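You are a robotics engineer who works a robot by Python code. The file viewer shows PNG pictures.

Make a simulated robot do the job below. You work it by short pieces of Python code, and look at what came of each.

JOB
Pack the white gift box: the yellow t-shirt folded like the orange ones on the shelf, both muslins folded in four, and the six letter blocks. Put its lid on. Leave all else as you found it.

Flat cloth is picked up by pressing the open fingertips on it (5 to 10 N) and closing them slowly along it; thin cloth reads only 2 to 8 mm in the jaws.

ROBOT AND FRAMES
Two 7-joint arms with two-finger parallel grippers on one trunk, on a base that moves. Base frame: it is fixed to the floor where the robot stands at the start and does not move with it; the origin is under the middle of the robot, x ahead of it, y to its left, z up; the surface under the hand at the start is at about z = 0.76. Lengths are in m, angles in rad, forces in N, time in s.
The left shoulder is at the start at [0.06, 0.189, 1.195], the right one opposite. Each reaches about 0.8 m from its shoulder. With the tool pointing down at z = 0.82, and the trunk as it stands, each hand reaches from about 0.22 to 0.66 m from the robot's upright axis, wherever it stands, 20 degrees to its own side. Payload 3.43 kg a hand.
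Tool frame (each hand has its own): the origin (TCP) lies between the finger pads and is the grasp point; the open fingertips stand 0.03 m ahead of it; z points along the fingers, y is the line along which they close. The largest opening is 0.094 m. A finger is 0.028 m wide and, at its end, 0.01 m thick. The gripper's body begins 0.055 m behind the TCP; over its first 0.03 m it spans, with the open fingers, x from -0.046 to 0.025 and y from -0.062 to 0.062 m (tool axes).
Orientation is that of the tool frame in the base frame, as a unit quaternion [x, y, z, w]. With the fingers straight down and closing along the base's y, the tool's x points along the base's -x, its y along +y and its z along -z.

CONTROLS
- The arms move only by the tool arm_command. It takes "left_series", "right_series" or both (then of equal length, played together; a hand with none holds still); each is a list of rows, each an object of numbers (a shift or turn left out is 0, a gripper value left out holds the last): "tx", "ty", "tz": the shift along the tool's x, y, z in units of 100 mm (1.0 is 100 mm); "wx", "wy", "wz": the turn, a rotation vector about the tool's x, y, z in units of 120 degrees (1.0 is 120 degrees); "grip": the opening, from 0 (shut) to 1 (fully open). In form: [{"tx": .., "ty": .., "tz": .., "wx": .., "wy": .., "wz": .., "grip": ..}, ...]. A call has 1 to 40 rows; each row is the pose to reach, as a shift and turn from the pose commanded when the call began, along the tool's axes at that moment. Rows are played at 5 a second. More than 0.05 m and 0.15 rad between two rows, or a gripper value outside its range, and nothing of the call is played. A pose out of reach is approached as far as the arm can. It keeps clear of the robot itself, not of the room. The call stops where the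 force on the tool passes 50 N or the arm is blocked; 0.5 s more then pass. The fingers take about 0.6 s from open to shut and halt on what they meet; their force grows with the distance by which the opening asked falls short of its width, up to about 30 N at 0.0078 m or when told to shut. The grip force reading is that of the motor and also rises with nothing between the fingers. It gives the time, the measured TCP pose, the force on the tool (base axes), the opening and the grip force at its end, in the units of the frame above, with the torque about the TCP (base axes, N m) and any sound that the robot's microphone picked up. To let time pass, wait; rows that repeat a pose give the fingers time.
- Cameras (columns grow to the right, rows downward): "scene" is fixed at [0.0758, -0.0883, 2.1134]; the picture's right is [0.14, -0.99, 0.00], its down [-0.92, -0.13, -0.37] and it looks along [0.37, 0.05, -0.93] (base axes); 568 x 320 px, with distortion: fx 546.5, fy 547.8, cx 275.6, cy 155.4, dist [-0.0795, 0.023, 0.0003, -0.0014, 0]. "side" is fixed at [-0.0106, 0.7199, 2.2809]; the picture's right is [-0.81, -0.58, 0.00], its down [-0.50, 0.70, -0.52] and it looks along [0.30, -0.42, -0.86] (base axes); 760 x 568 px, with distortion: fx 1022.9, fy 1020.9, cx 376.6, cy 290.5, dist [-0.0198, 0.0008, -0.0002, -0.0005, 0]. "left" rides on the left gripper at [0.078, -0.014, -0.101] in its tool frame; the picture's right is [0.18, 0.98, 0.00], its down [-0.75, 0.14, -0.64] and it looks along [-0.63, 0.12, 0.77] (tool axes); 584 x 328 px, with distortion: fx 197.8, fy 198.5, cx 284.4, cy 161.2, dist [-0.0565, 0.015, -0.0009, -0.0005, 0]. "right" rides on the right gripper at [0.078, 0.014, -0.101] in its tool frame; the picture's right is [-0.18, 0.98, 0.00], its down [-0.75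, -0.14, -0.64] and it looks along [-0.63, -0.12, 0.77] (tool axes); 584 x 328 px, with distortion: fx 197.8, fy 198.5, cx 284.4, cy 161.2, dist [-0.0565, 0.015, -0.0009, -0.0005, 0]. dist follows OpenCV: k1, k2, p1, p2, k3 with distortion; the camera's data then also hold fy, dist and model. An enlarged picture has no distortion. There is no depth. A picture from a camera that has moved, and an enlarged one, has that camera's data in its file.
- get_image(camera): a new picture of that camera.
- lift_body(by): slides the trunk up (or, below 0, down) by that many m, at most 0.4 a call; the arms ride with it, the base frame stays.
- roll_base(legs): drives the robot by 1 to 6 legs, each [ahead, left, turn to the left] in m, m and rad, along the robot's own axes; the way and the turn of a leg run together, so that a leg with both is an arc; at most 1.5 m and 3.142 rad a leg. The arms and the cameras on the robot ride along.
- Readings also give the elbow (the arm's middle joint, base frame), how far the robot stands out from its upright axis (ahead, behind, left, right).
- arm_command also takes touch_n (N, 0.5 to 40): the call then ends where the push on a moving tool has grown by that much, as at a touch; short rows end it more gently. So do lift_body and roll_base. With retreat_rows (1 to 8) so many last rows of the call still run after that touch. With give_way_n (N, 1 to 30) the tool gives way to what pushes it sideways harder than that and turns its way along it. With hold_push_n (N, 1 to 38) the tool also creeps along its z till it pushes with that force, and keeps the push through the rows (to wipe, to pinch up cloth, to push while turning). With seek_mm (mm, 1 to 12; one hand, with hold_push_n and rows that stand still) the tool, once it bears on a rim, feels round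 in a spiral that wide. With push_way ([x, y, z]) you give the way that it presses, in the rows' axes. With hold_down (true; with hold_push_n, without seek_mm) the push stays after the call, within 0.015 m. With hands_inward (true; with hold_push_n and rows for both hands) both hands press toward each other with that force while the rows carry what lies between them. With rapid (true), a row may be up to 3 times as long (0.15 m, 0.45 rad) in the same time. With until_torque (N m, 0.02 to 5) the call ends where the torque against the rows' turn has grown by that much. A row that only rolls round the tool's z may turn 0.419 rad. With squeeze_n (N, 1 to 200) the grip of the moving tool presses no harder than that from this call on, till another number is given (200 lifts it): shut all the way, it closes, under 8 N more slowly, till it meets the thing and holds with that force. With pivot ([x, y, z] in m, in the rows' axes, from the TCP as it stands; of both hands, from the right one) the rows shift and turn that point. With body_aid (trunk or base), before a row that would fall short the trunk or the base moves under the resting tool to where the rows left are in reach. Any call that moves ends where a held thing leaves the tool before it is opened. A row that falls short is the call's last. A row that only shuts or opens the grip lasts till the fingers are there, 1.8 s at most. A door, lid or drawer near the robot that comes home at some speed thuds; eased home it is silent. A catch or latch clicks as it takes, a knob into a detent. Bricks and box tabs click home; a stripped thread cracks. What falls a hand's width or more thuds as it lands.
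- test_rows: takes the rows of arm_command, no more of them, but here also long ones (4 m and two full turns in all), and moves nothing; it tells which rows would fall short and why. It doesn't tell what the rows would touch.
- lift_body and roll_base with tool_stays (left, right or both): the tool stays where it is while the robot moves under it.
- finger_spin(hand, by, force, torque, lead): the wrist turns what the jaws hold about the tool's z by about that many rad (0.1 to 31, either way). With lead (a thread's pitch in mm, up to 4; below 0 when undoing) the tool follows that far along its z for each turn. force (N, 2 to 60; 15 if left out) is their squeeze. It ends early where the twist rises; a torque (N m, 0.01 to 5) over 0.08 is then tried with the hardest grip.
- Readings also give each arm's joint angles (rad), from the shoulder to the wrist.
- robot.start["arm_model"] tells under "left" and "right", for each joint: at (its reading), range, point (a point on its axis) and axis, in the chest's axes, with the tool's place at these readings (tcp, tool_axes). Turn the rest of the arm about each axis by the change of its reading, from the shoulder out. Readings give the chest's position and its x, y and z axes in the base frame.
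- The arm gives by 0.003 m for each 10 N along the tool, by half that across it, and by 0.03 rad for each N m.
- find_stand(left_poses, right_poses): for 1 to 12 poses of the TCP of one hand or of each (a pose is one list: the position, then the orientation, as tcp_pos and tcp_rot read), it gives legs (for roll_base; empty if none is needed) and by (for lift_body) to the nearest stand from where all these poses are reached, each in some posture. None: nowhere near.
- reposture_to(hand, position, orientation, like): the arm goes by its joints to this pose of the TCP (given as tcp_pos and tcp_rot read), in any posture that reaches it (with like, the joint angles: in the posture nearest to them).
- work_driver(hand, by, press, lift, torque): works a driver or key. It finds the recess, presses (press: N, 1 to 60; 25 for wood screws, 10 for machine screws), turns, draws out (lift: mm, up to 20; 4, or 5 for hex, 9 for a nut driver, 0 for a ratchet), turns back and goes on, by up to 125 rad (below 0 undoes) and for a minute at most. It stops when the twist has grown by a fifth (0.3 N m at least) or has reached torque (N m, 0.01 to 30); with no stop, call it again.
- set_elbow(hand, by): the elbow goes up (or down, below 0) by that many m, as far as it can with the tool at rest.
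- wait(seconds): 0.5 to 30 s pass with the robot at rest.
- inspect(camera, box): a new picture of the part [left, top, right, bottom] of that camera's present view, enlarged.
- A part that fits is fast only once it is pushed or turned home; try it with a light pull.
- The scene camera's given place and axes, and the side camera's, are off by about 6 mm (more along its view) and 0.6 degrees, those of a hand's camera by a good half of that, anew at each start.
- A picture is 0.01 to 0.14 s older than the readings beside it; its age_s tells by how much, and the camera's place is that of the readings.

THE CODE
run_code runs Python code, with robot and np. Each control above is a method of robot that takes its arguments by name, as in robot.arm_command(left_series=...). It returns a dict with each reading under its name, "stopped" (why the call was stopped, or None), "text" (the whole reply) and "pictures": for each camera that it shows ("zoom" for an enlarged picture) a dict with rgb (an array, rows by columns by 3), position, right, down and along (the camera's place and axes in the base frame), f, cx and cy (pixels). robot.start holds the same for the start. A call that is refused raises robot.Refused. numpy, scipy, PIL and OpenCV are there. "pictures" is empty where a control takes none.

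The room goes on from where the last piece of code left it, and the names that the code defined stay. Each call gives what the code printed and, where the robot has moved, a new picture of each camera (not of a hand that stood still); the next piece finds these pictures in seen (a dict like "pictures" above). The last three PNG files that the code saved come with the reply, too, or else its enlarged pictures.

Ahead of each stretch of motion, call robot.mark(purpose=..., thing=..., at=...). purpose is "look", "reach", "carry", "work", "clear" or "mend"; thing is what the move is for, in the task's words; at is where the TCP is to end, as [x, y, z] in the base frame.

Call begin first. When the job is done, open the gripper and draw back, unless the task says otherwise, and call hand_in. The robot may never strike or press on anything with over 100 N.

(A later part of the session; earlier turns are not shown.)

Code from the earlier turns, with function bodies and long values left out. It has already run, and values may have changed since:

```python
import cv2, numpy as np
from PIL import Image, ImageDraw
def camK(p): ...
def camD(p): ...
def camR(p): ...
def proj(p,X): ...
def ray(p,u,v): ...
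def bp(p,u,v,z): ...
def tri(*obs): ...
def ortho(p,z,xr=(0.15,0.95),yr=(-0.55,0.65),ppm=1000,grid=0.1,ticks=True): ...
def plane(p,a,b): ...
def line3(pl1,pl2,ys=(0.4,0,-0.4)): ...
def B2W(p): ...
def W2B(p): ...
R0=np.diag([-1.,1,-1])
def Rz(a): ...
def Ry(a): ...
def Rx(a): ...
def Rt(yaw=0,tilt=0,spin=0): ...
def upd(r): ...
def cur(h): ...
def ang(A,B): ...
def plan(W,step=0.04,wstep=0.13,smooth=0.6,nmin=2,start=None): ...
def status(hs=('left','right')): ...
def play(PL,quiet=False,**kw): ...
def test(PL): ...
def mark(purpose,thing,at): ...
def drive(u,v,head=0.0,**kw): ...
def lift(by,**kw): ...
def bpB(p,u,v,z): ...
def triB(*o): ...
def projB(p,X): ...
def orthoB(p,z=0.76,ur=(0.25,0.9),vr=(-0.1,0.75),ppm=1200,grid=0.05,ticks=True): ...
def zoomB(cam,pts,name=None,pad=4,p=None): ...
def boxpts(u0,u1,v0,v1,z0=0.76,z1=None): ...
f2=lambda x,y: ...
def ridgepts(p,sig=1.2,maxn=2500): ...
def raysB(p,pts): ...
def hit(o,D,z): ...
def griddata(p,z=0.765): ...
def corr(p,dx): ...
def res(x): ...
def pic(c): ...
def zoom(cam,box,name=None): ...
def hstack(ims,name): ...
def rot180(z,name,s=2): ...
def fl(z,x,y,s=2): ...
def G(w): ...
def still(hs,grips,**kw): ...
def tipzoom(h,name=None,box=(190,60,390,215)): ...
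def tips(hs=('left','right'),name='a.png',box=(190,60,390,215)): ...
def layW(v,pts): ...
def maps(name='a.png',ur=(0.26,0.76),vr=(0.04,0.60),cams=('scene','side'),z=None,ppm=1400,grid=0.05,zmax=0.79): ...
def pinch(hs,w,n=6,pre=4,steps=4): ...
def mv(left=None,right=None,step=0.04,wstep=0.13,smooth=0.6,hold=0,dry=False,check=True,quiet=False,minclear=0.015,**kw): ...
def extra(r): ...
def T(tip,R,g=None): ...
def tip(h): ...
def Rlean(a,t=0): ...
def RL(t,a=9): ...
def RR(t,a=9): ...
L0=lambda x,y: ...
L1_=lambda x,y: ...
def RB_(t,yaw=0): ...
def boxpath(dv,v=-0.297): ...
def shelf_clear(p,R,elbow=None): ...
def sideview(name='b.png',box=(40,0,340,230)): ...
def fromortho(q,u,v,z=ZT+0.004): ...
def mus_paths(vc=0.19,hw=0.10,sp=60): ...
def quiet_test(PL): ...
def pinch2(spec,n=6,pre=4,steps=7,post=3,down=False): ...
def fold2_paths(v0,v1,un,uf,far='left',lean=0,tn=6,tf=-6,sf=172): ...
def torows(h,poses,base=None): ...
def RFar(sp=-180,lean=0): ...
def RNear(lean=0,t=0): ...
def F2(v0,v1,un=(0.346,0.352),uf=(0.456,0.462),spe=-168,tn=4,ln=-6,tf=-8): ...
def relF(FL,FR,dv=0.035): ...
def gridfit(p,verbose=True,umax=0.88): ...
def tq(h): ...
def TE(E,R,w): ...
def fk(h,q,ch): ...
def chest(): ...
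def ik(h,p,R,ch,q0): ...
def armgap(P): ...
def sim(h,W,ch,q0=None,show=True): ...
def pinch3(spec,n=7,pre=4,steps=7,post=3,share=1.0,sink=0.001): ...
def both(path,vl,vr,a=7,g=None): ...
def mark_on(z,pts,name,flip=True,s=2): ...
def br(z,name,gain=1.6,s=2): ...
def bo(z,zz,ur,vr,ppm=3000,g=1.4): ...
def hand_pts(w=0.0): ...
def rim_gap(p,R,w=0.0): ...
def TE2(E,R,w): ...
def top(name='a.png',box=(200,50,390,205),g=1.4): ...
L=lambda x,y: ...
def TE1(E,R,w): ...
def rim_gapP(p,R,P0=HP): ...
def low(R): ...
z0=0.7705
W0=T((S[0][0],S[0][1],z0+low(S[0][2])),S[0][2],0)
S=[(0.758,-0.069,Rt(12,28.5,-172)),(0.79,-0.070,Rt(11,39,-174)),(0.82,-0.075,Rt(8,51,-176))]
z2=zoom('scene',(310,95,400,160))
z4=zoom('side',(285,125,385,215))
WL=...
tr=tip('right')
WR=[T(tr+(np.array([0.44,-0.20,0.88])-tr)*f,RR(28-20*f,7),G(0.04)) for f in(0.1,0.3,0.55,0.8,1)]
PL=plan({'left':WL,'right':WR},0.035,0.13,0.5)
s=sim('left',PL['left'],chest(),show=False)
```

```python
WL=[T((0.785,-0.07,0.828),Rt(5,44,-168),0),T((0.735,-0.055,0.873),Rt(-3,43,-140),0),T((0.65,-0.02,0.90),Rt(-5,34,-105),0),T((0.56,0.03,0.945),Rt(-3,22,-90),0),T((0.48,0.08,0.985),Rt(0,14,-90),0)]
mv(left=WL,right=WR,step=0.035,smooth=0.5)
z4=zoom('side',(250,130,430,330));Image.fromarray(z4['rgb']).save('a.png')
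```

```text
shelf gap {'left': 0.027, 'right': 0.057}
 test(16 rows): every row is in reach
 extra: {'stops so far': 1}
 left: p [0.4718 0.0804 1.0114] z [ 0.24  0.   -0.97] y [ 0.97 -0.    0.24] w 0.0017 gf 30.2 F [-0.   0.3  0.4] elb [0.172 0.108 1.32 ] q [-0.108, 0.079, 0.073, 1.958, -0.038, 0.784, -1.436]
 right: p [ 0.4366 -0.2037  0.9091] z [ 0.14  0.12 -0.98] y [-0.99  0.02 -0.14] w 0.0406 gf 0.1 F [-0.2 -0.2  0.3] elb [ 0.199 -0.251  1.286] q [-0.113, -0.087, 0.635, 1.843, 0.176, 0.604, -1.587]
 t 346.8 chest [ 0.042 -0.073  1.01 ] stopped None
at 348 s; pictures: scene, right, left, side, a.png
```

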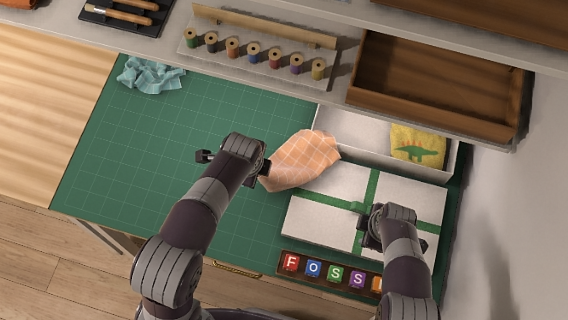

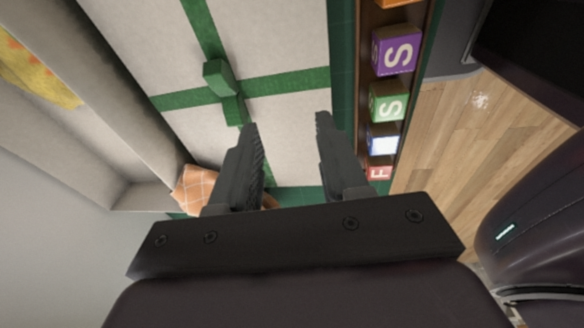

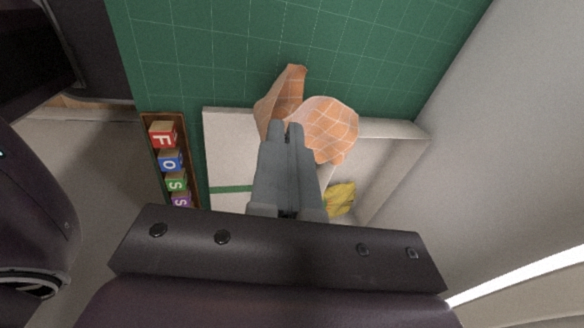

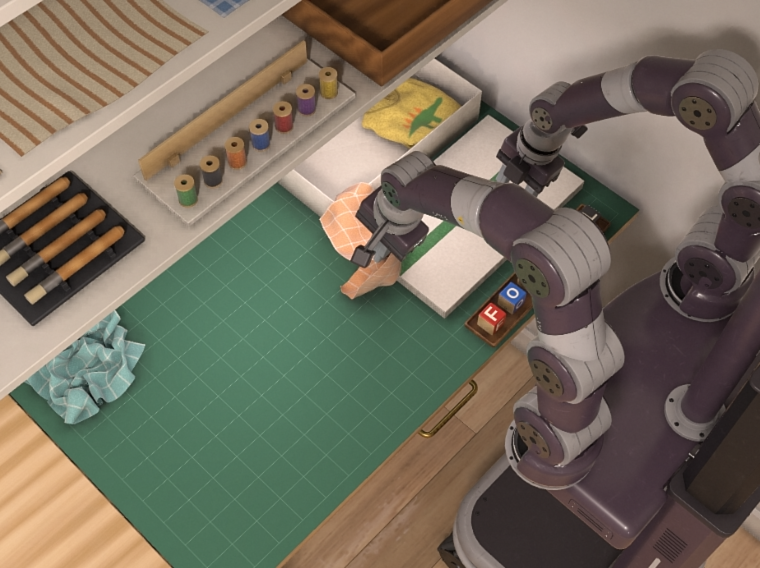

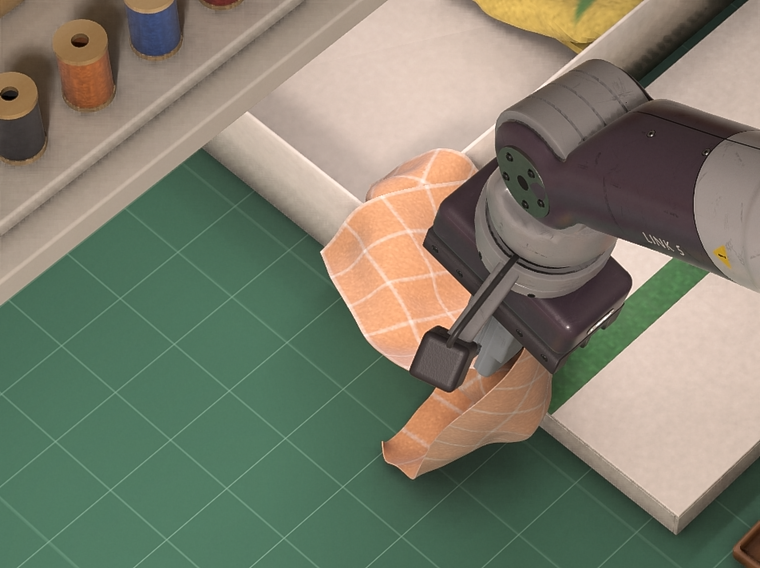

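```python
lift(0.19);drive(0.03,0.17);status()
z4=zoomB('side',boxpts(0.38,0.6,0.18,0.45,0.76,1.15));Image.fromarray(z4['rgb']).save('a.png')
z2=zoomB('scene',boxpts(0.38,0.6,0.18,0.45,0.76,1.15));Image.fromarray(z2['rgb']).resize((1136,638),Image.LANCZOS).save('b.png')
zl=zoom('left',(190,20,390,205));br(zl,'c.png',1.0)
```

```text
extra: {'stops so far': 1}
 extra: {'stops so far': 1}
 base [0.0294 0.1675 0.    ] -0.25 None
 left: p [0.4616 0.3221 1.2014] z [ 0.24 -0.   -0.97] y [ 0.97 -0.    0.24] w 0.0017 gf 29.7 F [-0.2  0.5  0.1] elb [0.161 0.349 1.51 ] q [-0.108, 0.08, 0.068, 1.962, -0.038, 0.784, -1.436]
 right: p [0.426  0.0378 1.0991] z [ 0.14  0.12 -0.98] y [-0.99  0.02 -0.14] w 0.0406 gf 0.1 F [ 0.1 -0.6  0. ] elb [ 0.187 -0.01   1.476] q [-0.112, -0.086, 0.635, 1.841, 0.183, 0.606, -1.593]
 t 352.9 chest [0.031 0.17  1.2  ] stopped None
at 356 s; pictures: scene, right, left, side, a.png, b.png, c.png
```

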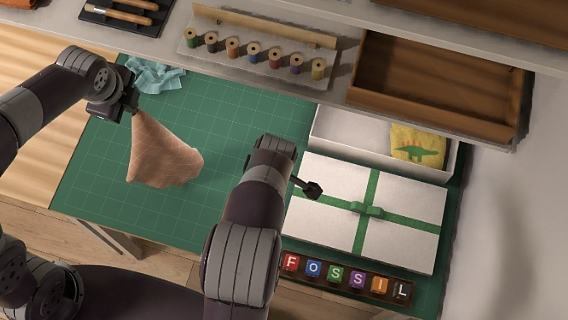

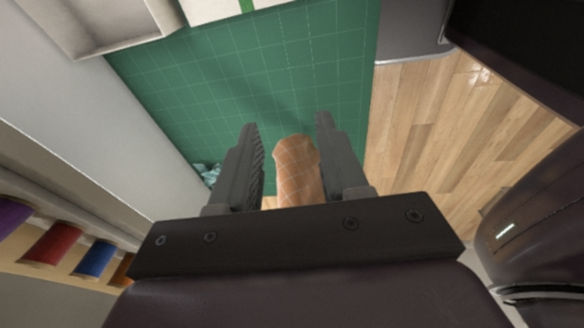

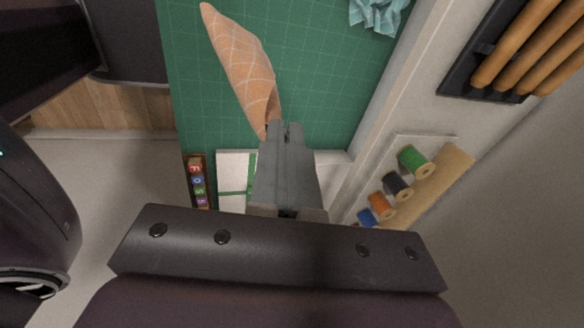

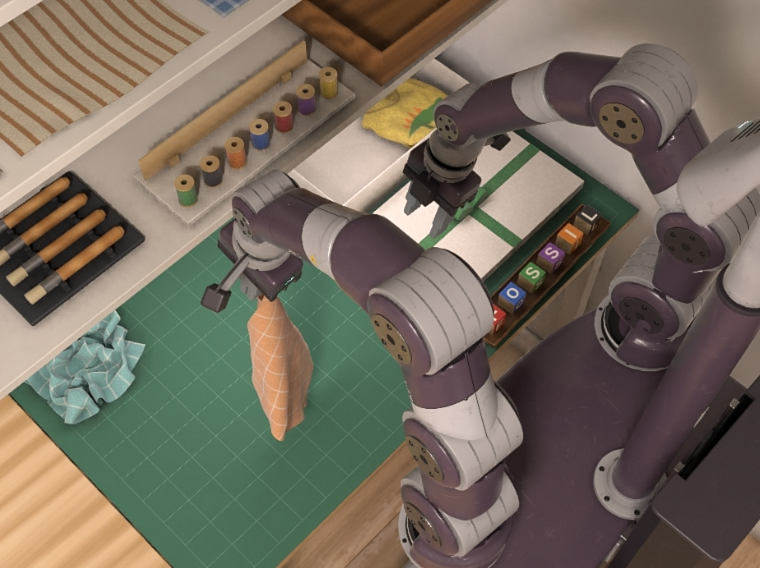

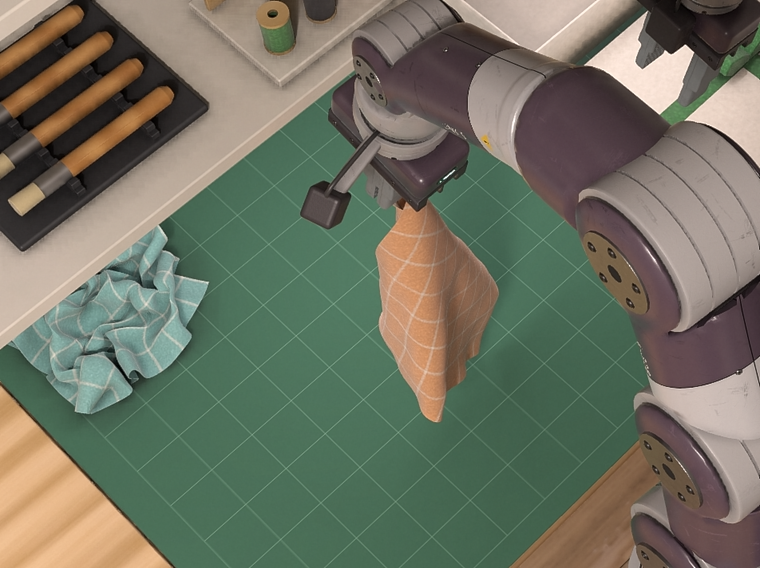

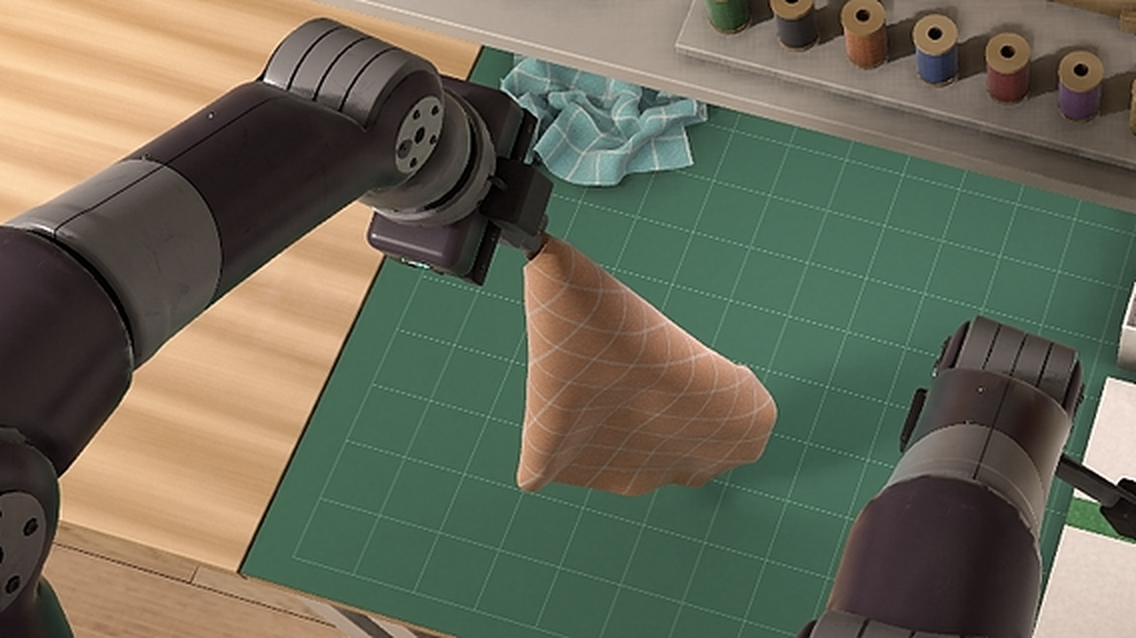

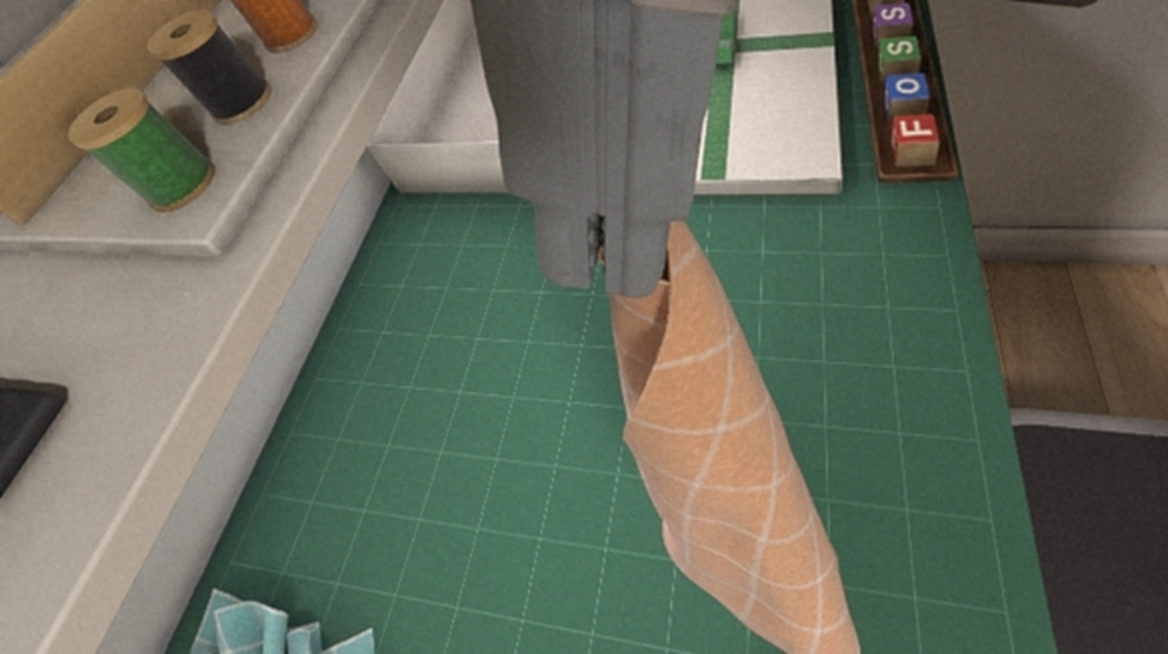

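```python
def Rup(head,t,spin): return Rt(head,t,spin-head)
WL=[T((0.495,0.315,1.16),Rup(-6,8,-160),0),T((0.48,0.36,1.10),Rup(0,3,-160),0),T((0.44,0.455,0.985),Rup(15,-3,-148),0),T((0.395,0.555,0.865),Rup(32,-8,-132),0)]
WR=[T((0.435,0.045,1.05),RR(8,7),G(0.04)),T((0.44,0.07,1.02),RR(5,7),G(0.04)),T((0.44,0.11,0.97),RR(2,7),G(0.04)),T((0.44,0.15,0.93),RR(0,7),G(0.04))]
PL=plan({'left':WL,'right':WR},0.035,0.14,0.6)
s=sim('left',PL['left'][::2],chest(),show=False);print([(x[0][4:].round(2).tolist()) for x in s])
mv(left=WL,right=WR,step=0.035,wstep=0.14,smooth=0.6)
maps('a.png',ur=(0.3,0.66),vr=(0.1,0.6),ppm=1600)
tips(name='b.png',box=(130,20,450,205))
```

```text
[[-0.03, 0.79, -1.52], [-0.0, 0.81, -1.82], [0.01, 0.85, -2.11], [0.01, 0.88, -2.39], [0.0, 0.9, -2.66], [0.0, 0.84, -2.78], [0.01, 0.73, -2.82], [0.0, 0.62, -2.85], [0.0, 0.54, -2.86], [0.0, 0.48, -2.87], [-0.01, 0.47, -2.87]]
 shelf gap {'left': 0.048, 'right': 0.118}
 test(21 rows): every row is in reach
 extra: {'stops so far': 1}
 left: p [0.3992 0.5566 0.895 ] z [-0.12 -0.07 -0.99] y [ 0.74 -0.67 -0.04] w 0.0017 gf 30.8 F [0.  0.5 0.2] elb [0.32  0.504 1.344] q [0.578, 0.794, 0.363, 1.653, -0.014, 0.469, -2.864]
 right: p [0.44   0.1466 0.9604] z [ 0.    0.12 -0.99] y [-1. -0. -0.] w 0.0406 gf 0.0 F [-0.2 -0.6  0. ] elb [0.291 0.061 1.387] q [-0.389, 0.389, 0.719, 1.541, 0.264, 0.456, -1.426]
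 t 364.4 chest [0.032 0.17  1.2  ] stopped None
at 365 s; pictures: scene, right, left, side, a.png, b.png
```

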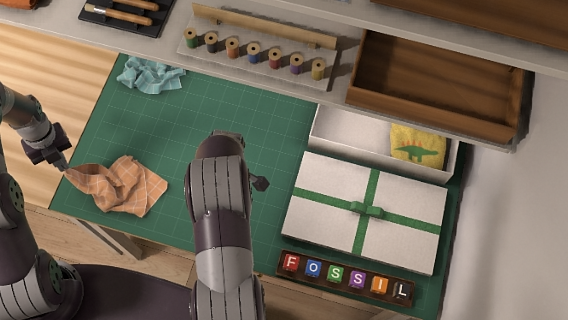

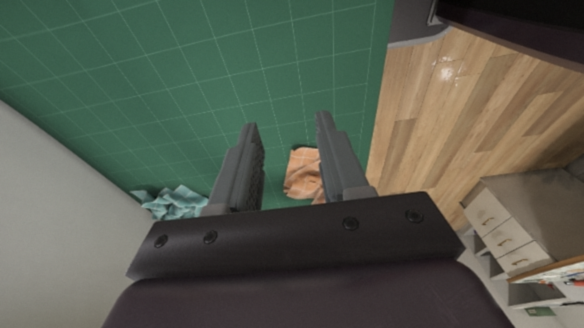

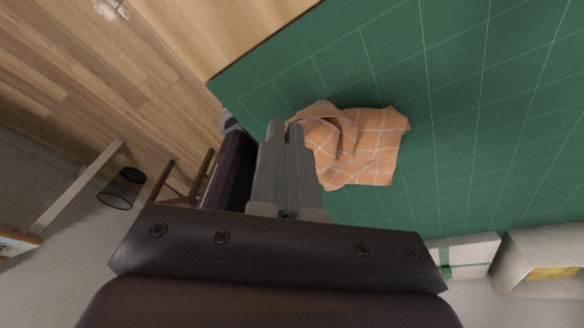

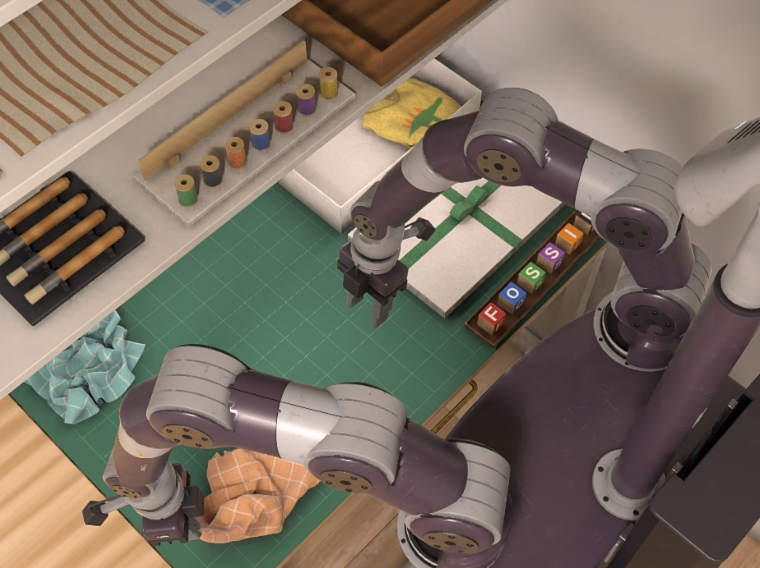

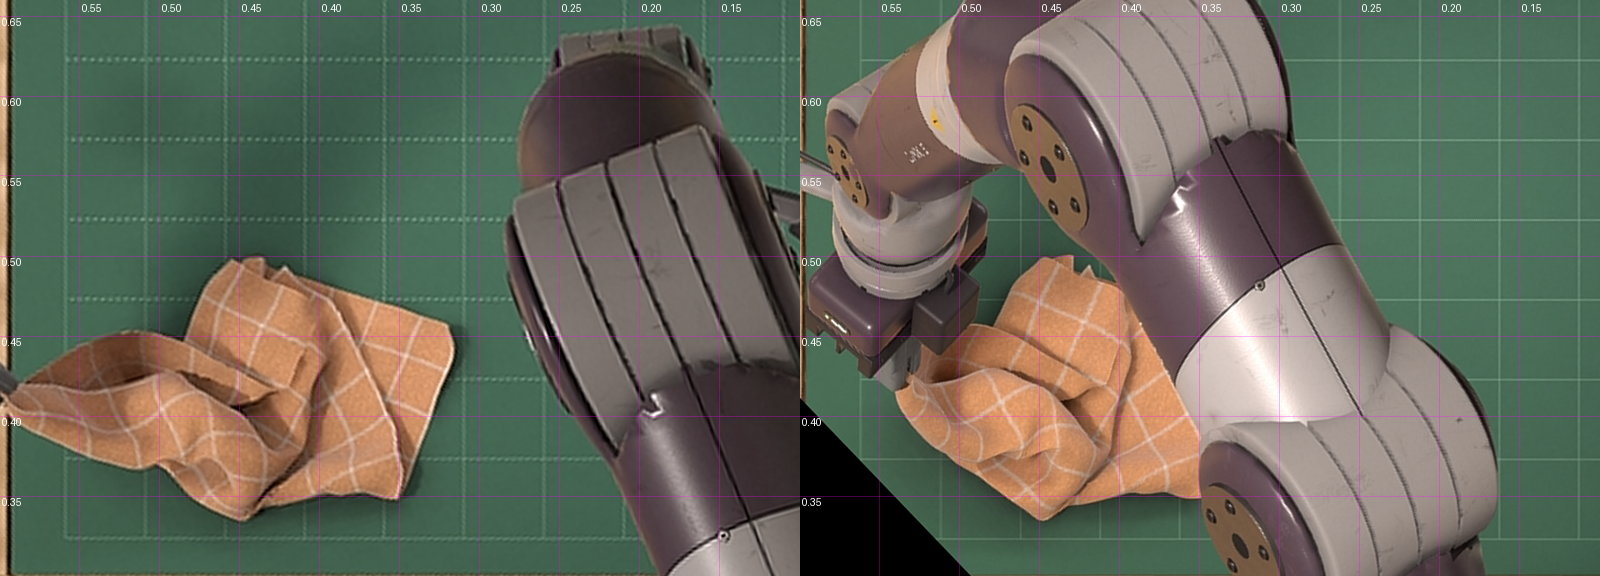

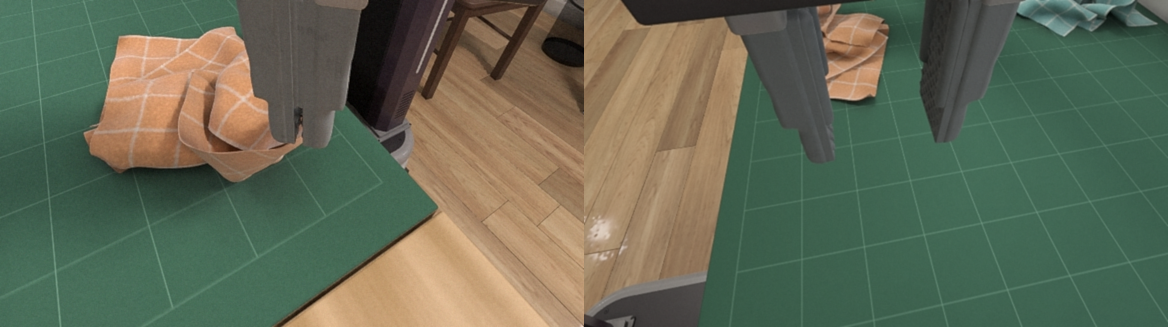

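```python
z2=zoom('scene',(62,145,175,222));Image.fromarray(z2['rgb']).resize((1420,798),Image.LANCZOS).save('a.png');print(z2['rgb'].shape)
zl=zoom('left',(275,90,420,198));rot180(zl,'b.png',2)
z4=zoom('side',(190,435,335,555));Image.fromarray(z4['rgb']).resize((1140,852),Image.LANCZOS).save('c.png')
```

```text
(319, 568, 3)
at 365 s; pictures: a.png, b.png, c.png
```

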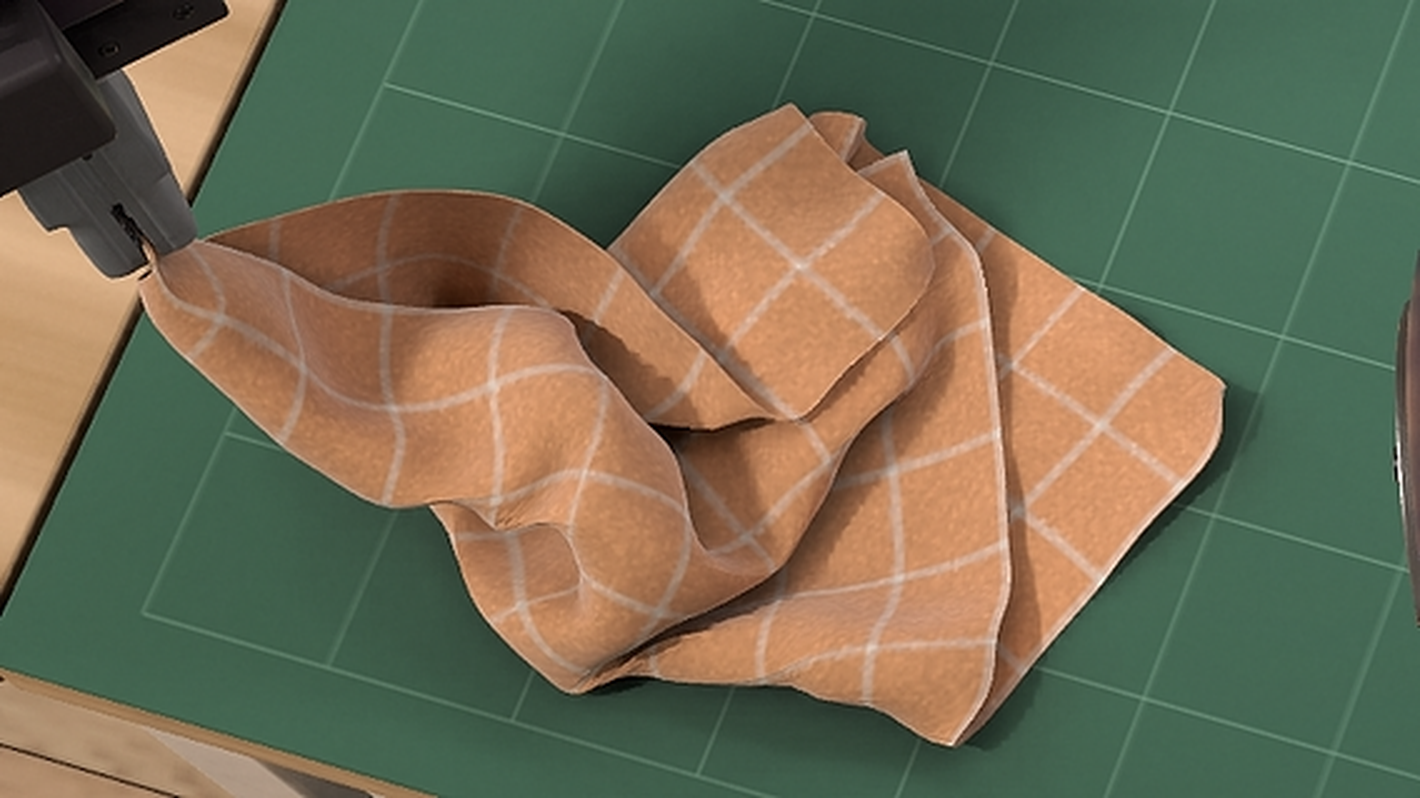

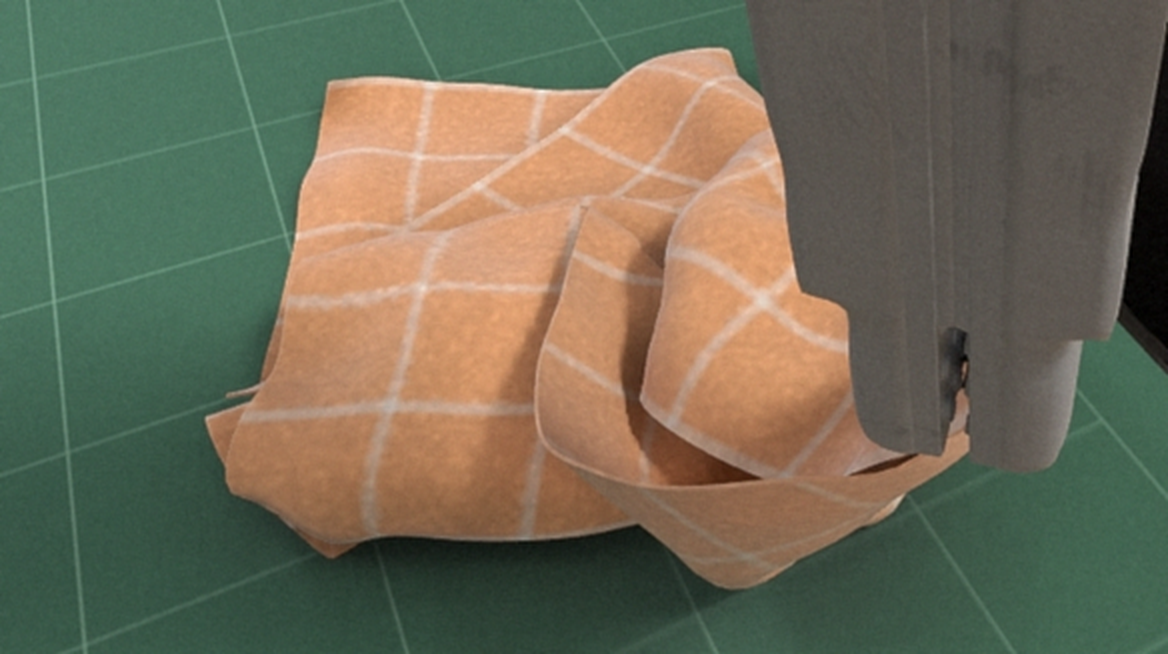

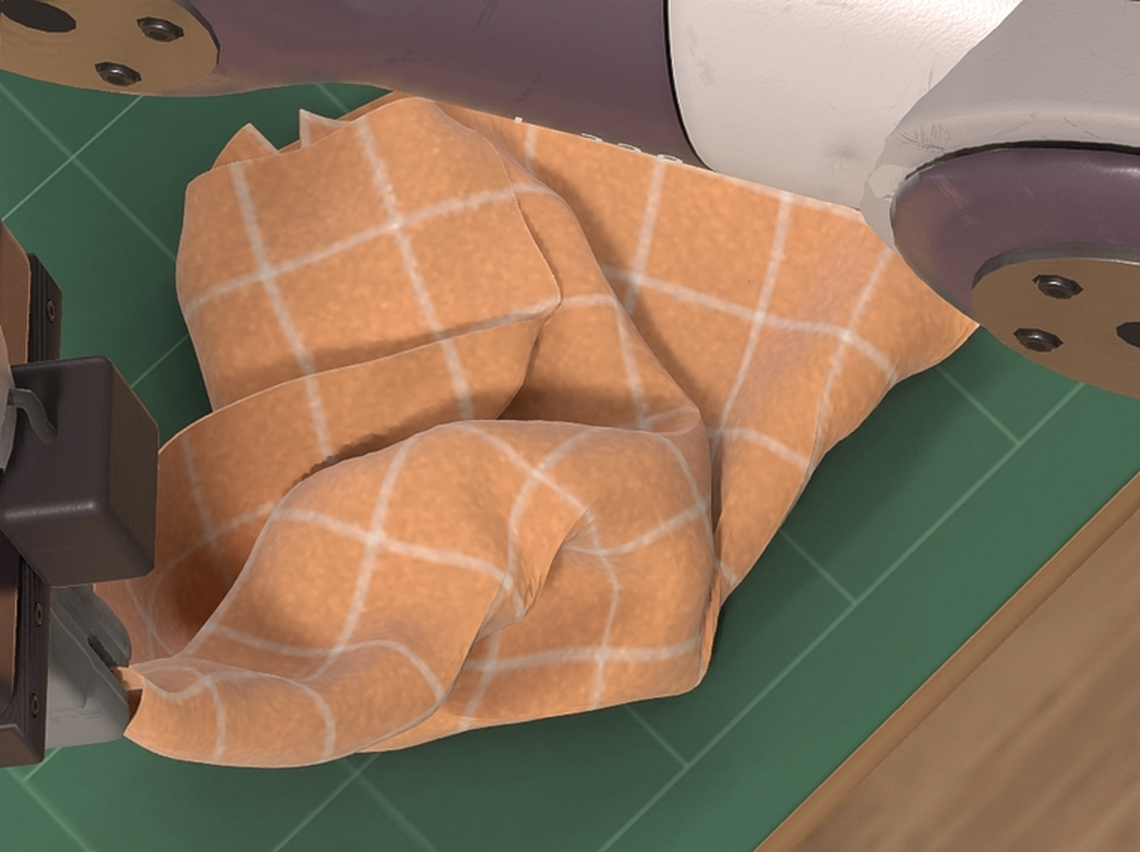

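```python
S_=lambda x,y:(z2,x/2.5,y/2.5);D_=lambda x,y:(z4,x/1.5,y/1.5)
print("A'",triB(S_(934,258),D_(432,100)),triB(S_(934,258),fl(zl,297,262)))
print('edge stripe',triB(S_(882,338),D_(515,188),fl(zl,440,232)))
print('bend',triB(S_(797,420),D_(557,305),fl(zl,585,200)))
print('hem stripe',triB(S_(884,193),D_(362,122),fl(zl,285,303)),'hem stripe 2',triB(S_(812,122),D_(235,165),fl(zl,243,414)))
print('cross',triB(S_(801,266),D_(397,225),fl(zl,424,290)))
print('B',triB(S_(907,152),D_(300,110),fl(zl,226,396)))
orthoB(z2,0.785,(0.38,0.52),(0.34,0.48),5000,0.01).save('a.png')
```

```text
A' (array([0.467 , 0.3994, 0.7803]), [0.0026, 0.0026]) (array([0.4691, 0.3975, 0.783 ]), [0.0055, 0.0055])
edge stripe (array([0.4414, 0.4016, 0.7831]), [0.0019, 0.0012, 0.0031])
bend (array([0.4119, 0.4132, 0.7891]), [0.0008, 0.0016, 0.0012])
hem stripe (array([0.4759, 0.4147, 0.7879]), [0.0008, 0.0018, 0.0027]) hem stripe 2 (array([0.4889, 0.4404, 0.7865]), [0.0004, 0.0017, 0.0019])
cross (array([0.4506, 0.4264, 0.7904]), [0.0007, 0.0009, 0.0016])
B (array([0.4933, 0.4193, 0.772 ]), [0.0013, 0.0011, 0.0023])
at 365 s; pictures: a.png
```

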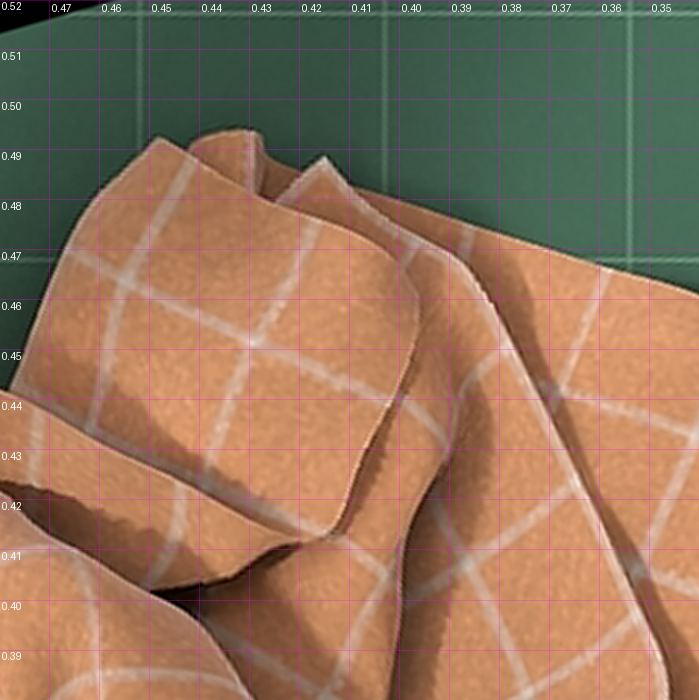

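```python
Rc=Rz(-17)@Rx(8)@Rz(180)@R0
n_=np.array([0.29,0.957,0]);tc=np.array([0.4525,0.3965,0.78])+0.017*n_
WR=[T((0.45,0.28,0.89),Rz(-17)@Rx(8)@Rz(150)@R0,G(0.034)),T(tc+[-0.002,-0.012,0.05],Rc,G(0.034)),T(tc,Rc,G(0.034))]
sim('right',WR+[T(tc+0*n_-0.016*n_-[0,0,0.014],Rc)],chest())
mv(right=WR,step=0.035,smooth=0.5,dry=True)
```

```text
right [0.45 0.28 0.89] q [-0.66  0.69  0.63  1.23  0.18  0.48 -1.82] err 0.000 0.0 arm 0.142 hand 0.116 wrist [0.44  0.249 1.123]
   right [0.455 0.401 0.83 ] q [-0.83  1.21  0.35  0.77  0.1   0.69 -2.09] err 0.000 0.0 arm 0.140 hand 0.134 wrist [0.446 0.37  1.063]
   right [0.457 0.413 0.78 ] q [-0.85  1.46  0.23  0.6   0.09  0.73 -2.07] err 0.000 0.0 arm 0.154 hand 0.153 wrist [0.448 0.382 1.013]
   right [0.453 0.397 0.766] q [-0.83  1.42  0.29  0.65  0.1   0.65 -2.09] err 0.000 0.0 arm 0.165 hand 0.164 wrist [0.443 0.366 0.999]
 shelf gap {'right': 0.116}
 test(13 rows): every row is in reach
at 365 s; pictures: scene, side
```

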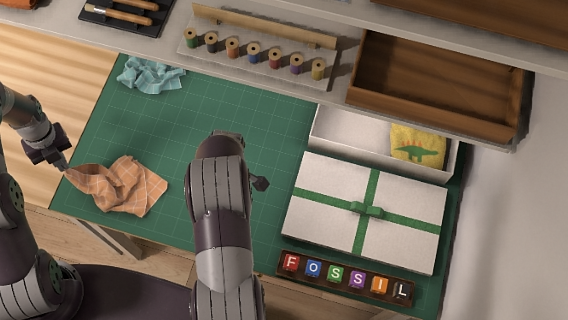

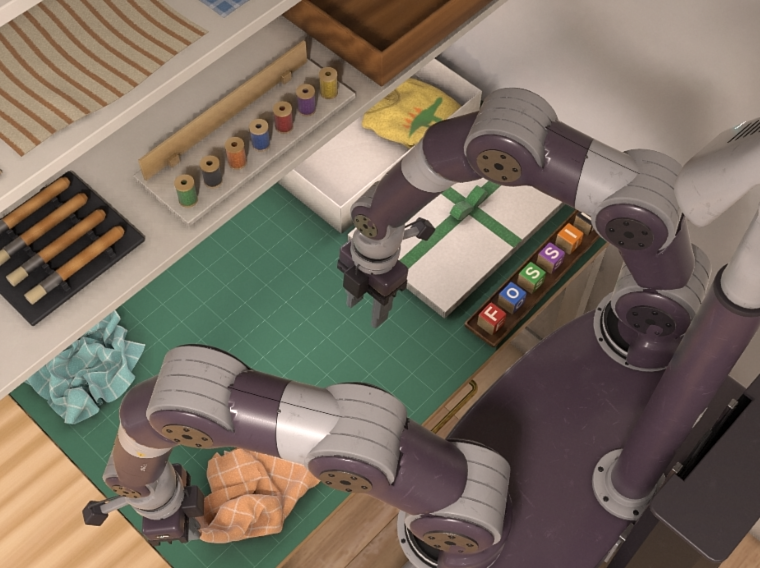

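```python
WR[-1]=T(tc+[0,0,0.007],Rc,G(0.034))
mark('reach','peach muslin',WR[-1][0])
mv(right=WR,step=0.035,smooth=0.5)
zr=zoom('right',(200,50,380,190));Image.fromarray(zr['rgb']).resize((1168,654),Image.LANCZOS).save('a.png')
zl=zoom('left',(300,90,430,200));rot180(zl,'b.png',2)
```

```text
shelf gap {'right': 0.116}
 test(13 rows): every row is in reach
 extra: {'stops so far': 1}
 right: p [0.4572 0.409  0.8162] z [ 0.04  0.14 -0.99] y [-0.29 -0.95 -0.14] w 0.0346 gf 0.1 F [-0.2 -0.5  0.3] elb [0.296 0.21  1.172] q [-0.846, 1.407, 0.293, 0.586, 0.091, 0.73, -2.068]
 t 367.9 chest [0.032 0.171 1.2  ] stopped None
at 368 s; pictures: scene, right, side, a.png, b.png
```

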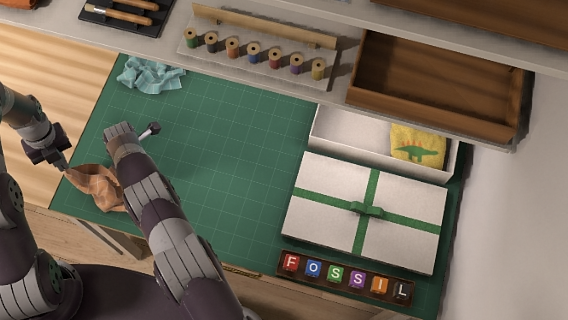

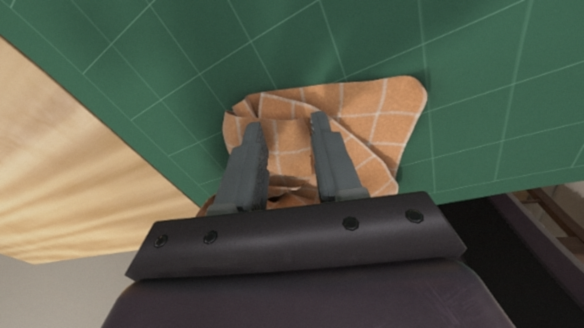

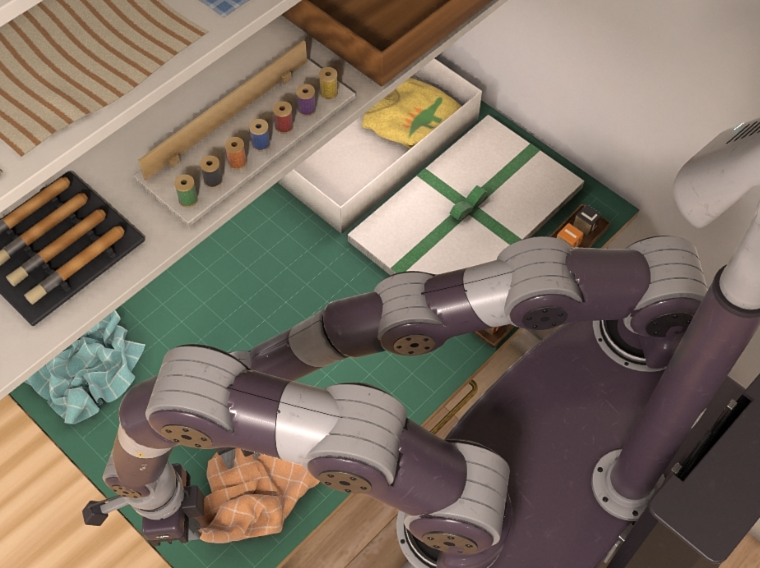

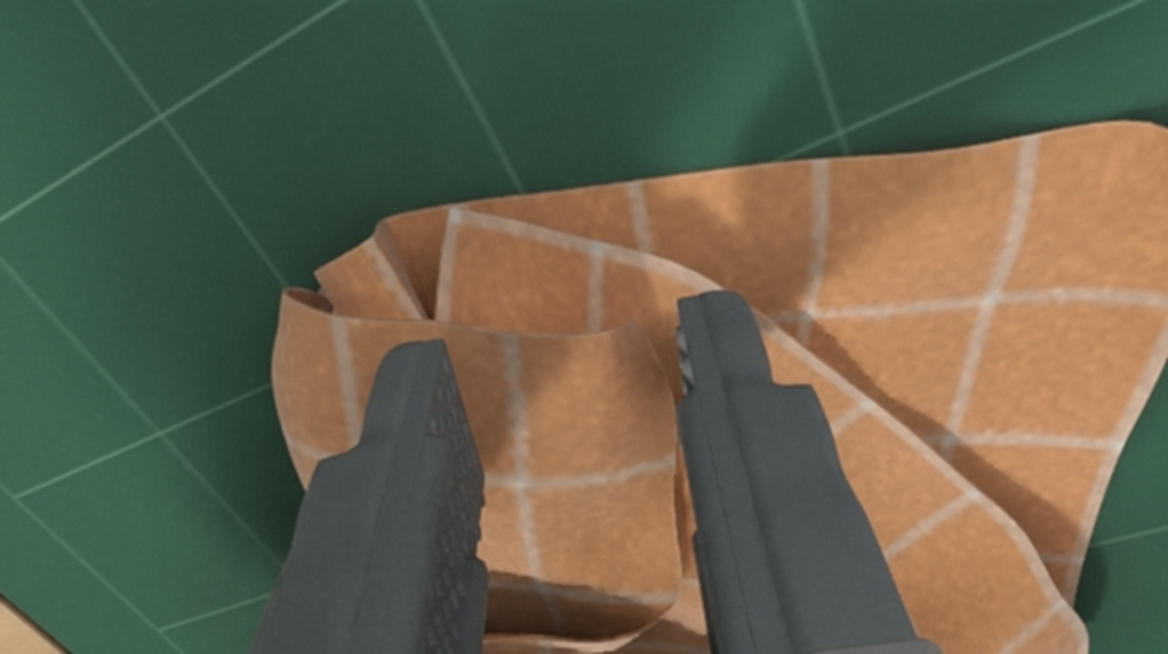

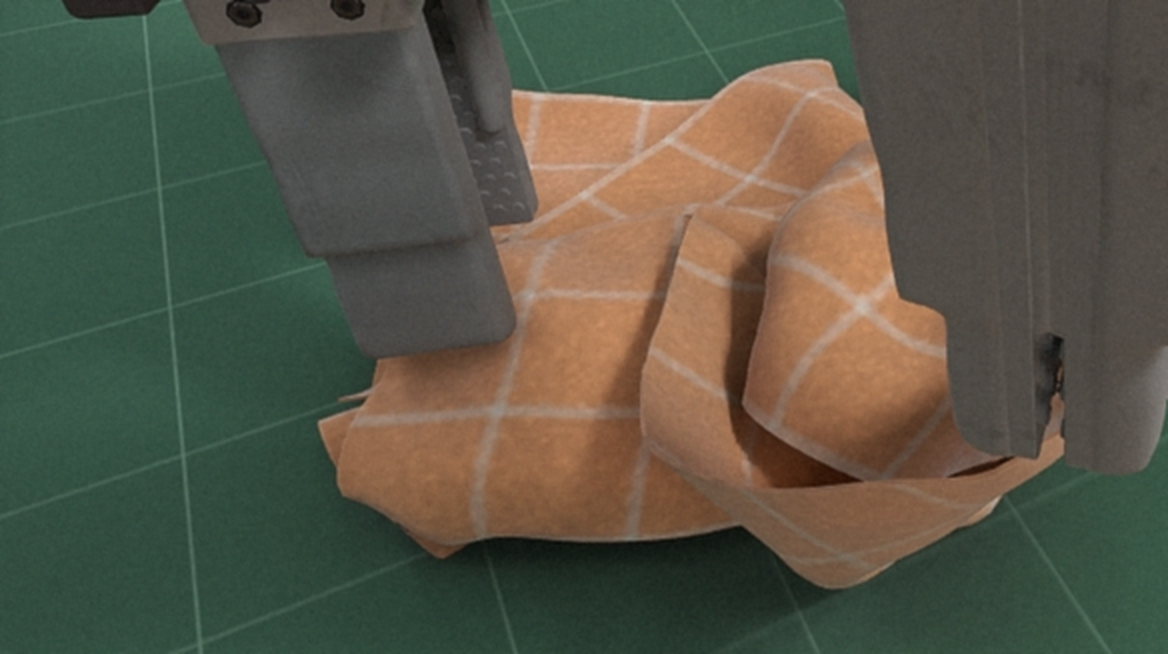

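```python
Rc2=Rz(-17)@Rx(3)@Rz(180)@R0
t2=tc-0.003*n_+np.array([-0.002,0,0]);t2[2]=0.771
mv(right=[T(t2,Rc2,G(0.034))],step=0.008,quiet=True)
pinch2({'right':(0.034,-n_)},n=5,pre=4,steps=7)
zr=zoom('right',(200,50,380,190));Image.fromarray(zr['rgb']).resize((1168,654),Image.LANCZOS).save('a.png')
zl=zoom('left',(300,90,430,200));rot180(zl,'b.png',2)
```

```text
shelf gap {'right': 0.15}
 test(3 rows): every row is in reach
 extra: {'stops so far': 1}
 extra: {'left_mean force': [0.04, 0.45, 0.21], 'right_mean force': [0.31, 1.13, 4.68], 'stops so far': 1}
 right: p [0.4502 0.3939 0.7931] z [ 0.02  0.05 -1.  ] y [-0.3  -0.95 -0.06] w 0.0022 gf 30.0 F [0.  1.2 4.7] elb [0.294 0.211 1.149] q [-0.852, 1.506, 0.239, 0.536, 0.028, 0.806, -2.011]
 t 371.9 chest [0.032 0.171 1.2  ] stopped None
 tips {'right': array([0.4508, 0.3955, 0.7631])}
at 372 s; pictures: scene, right, side, a.png, b.png
```

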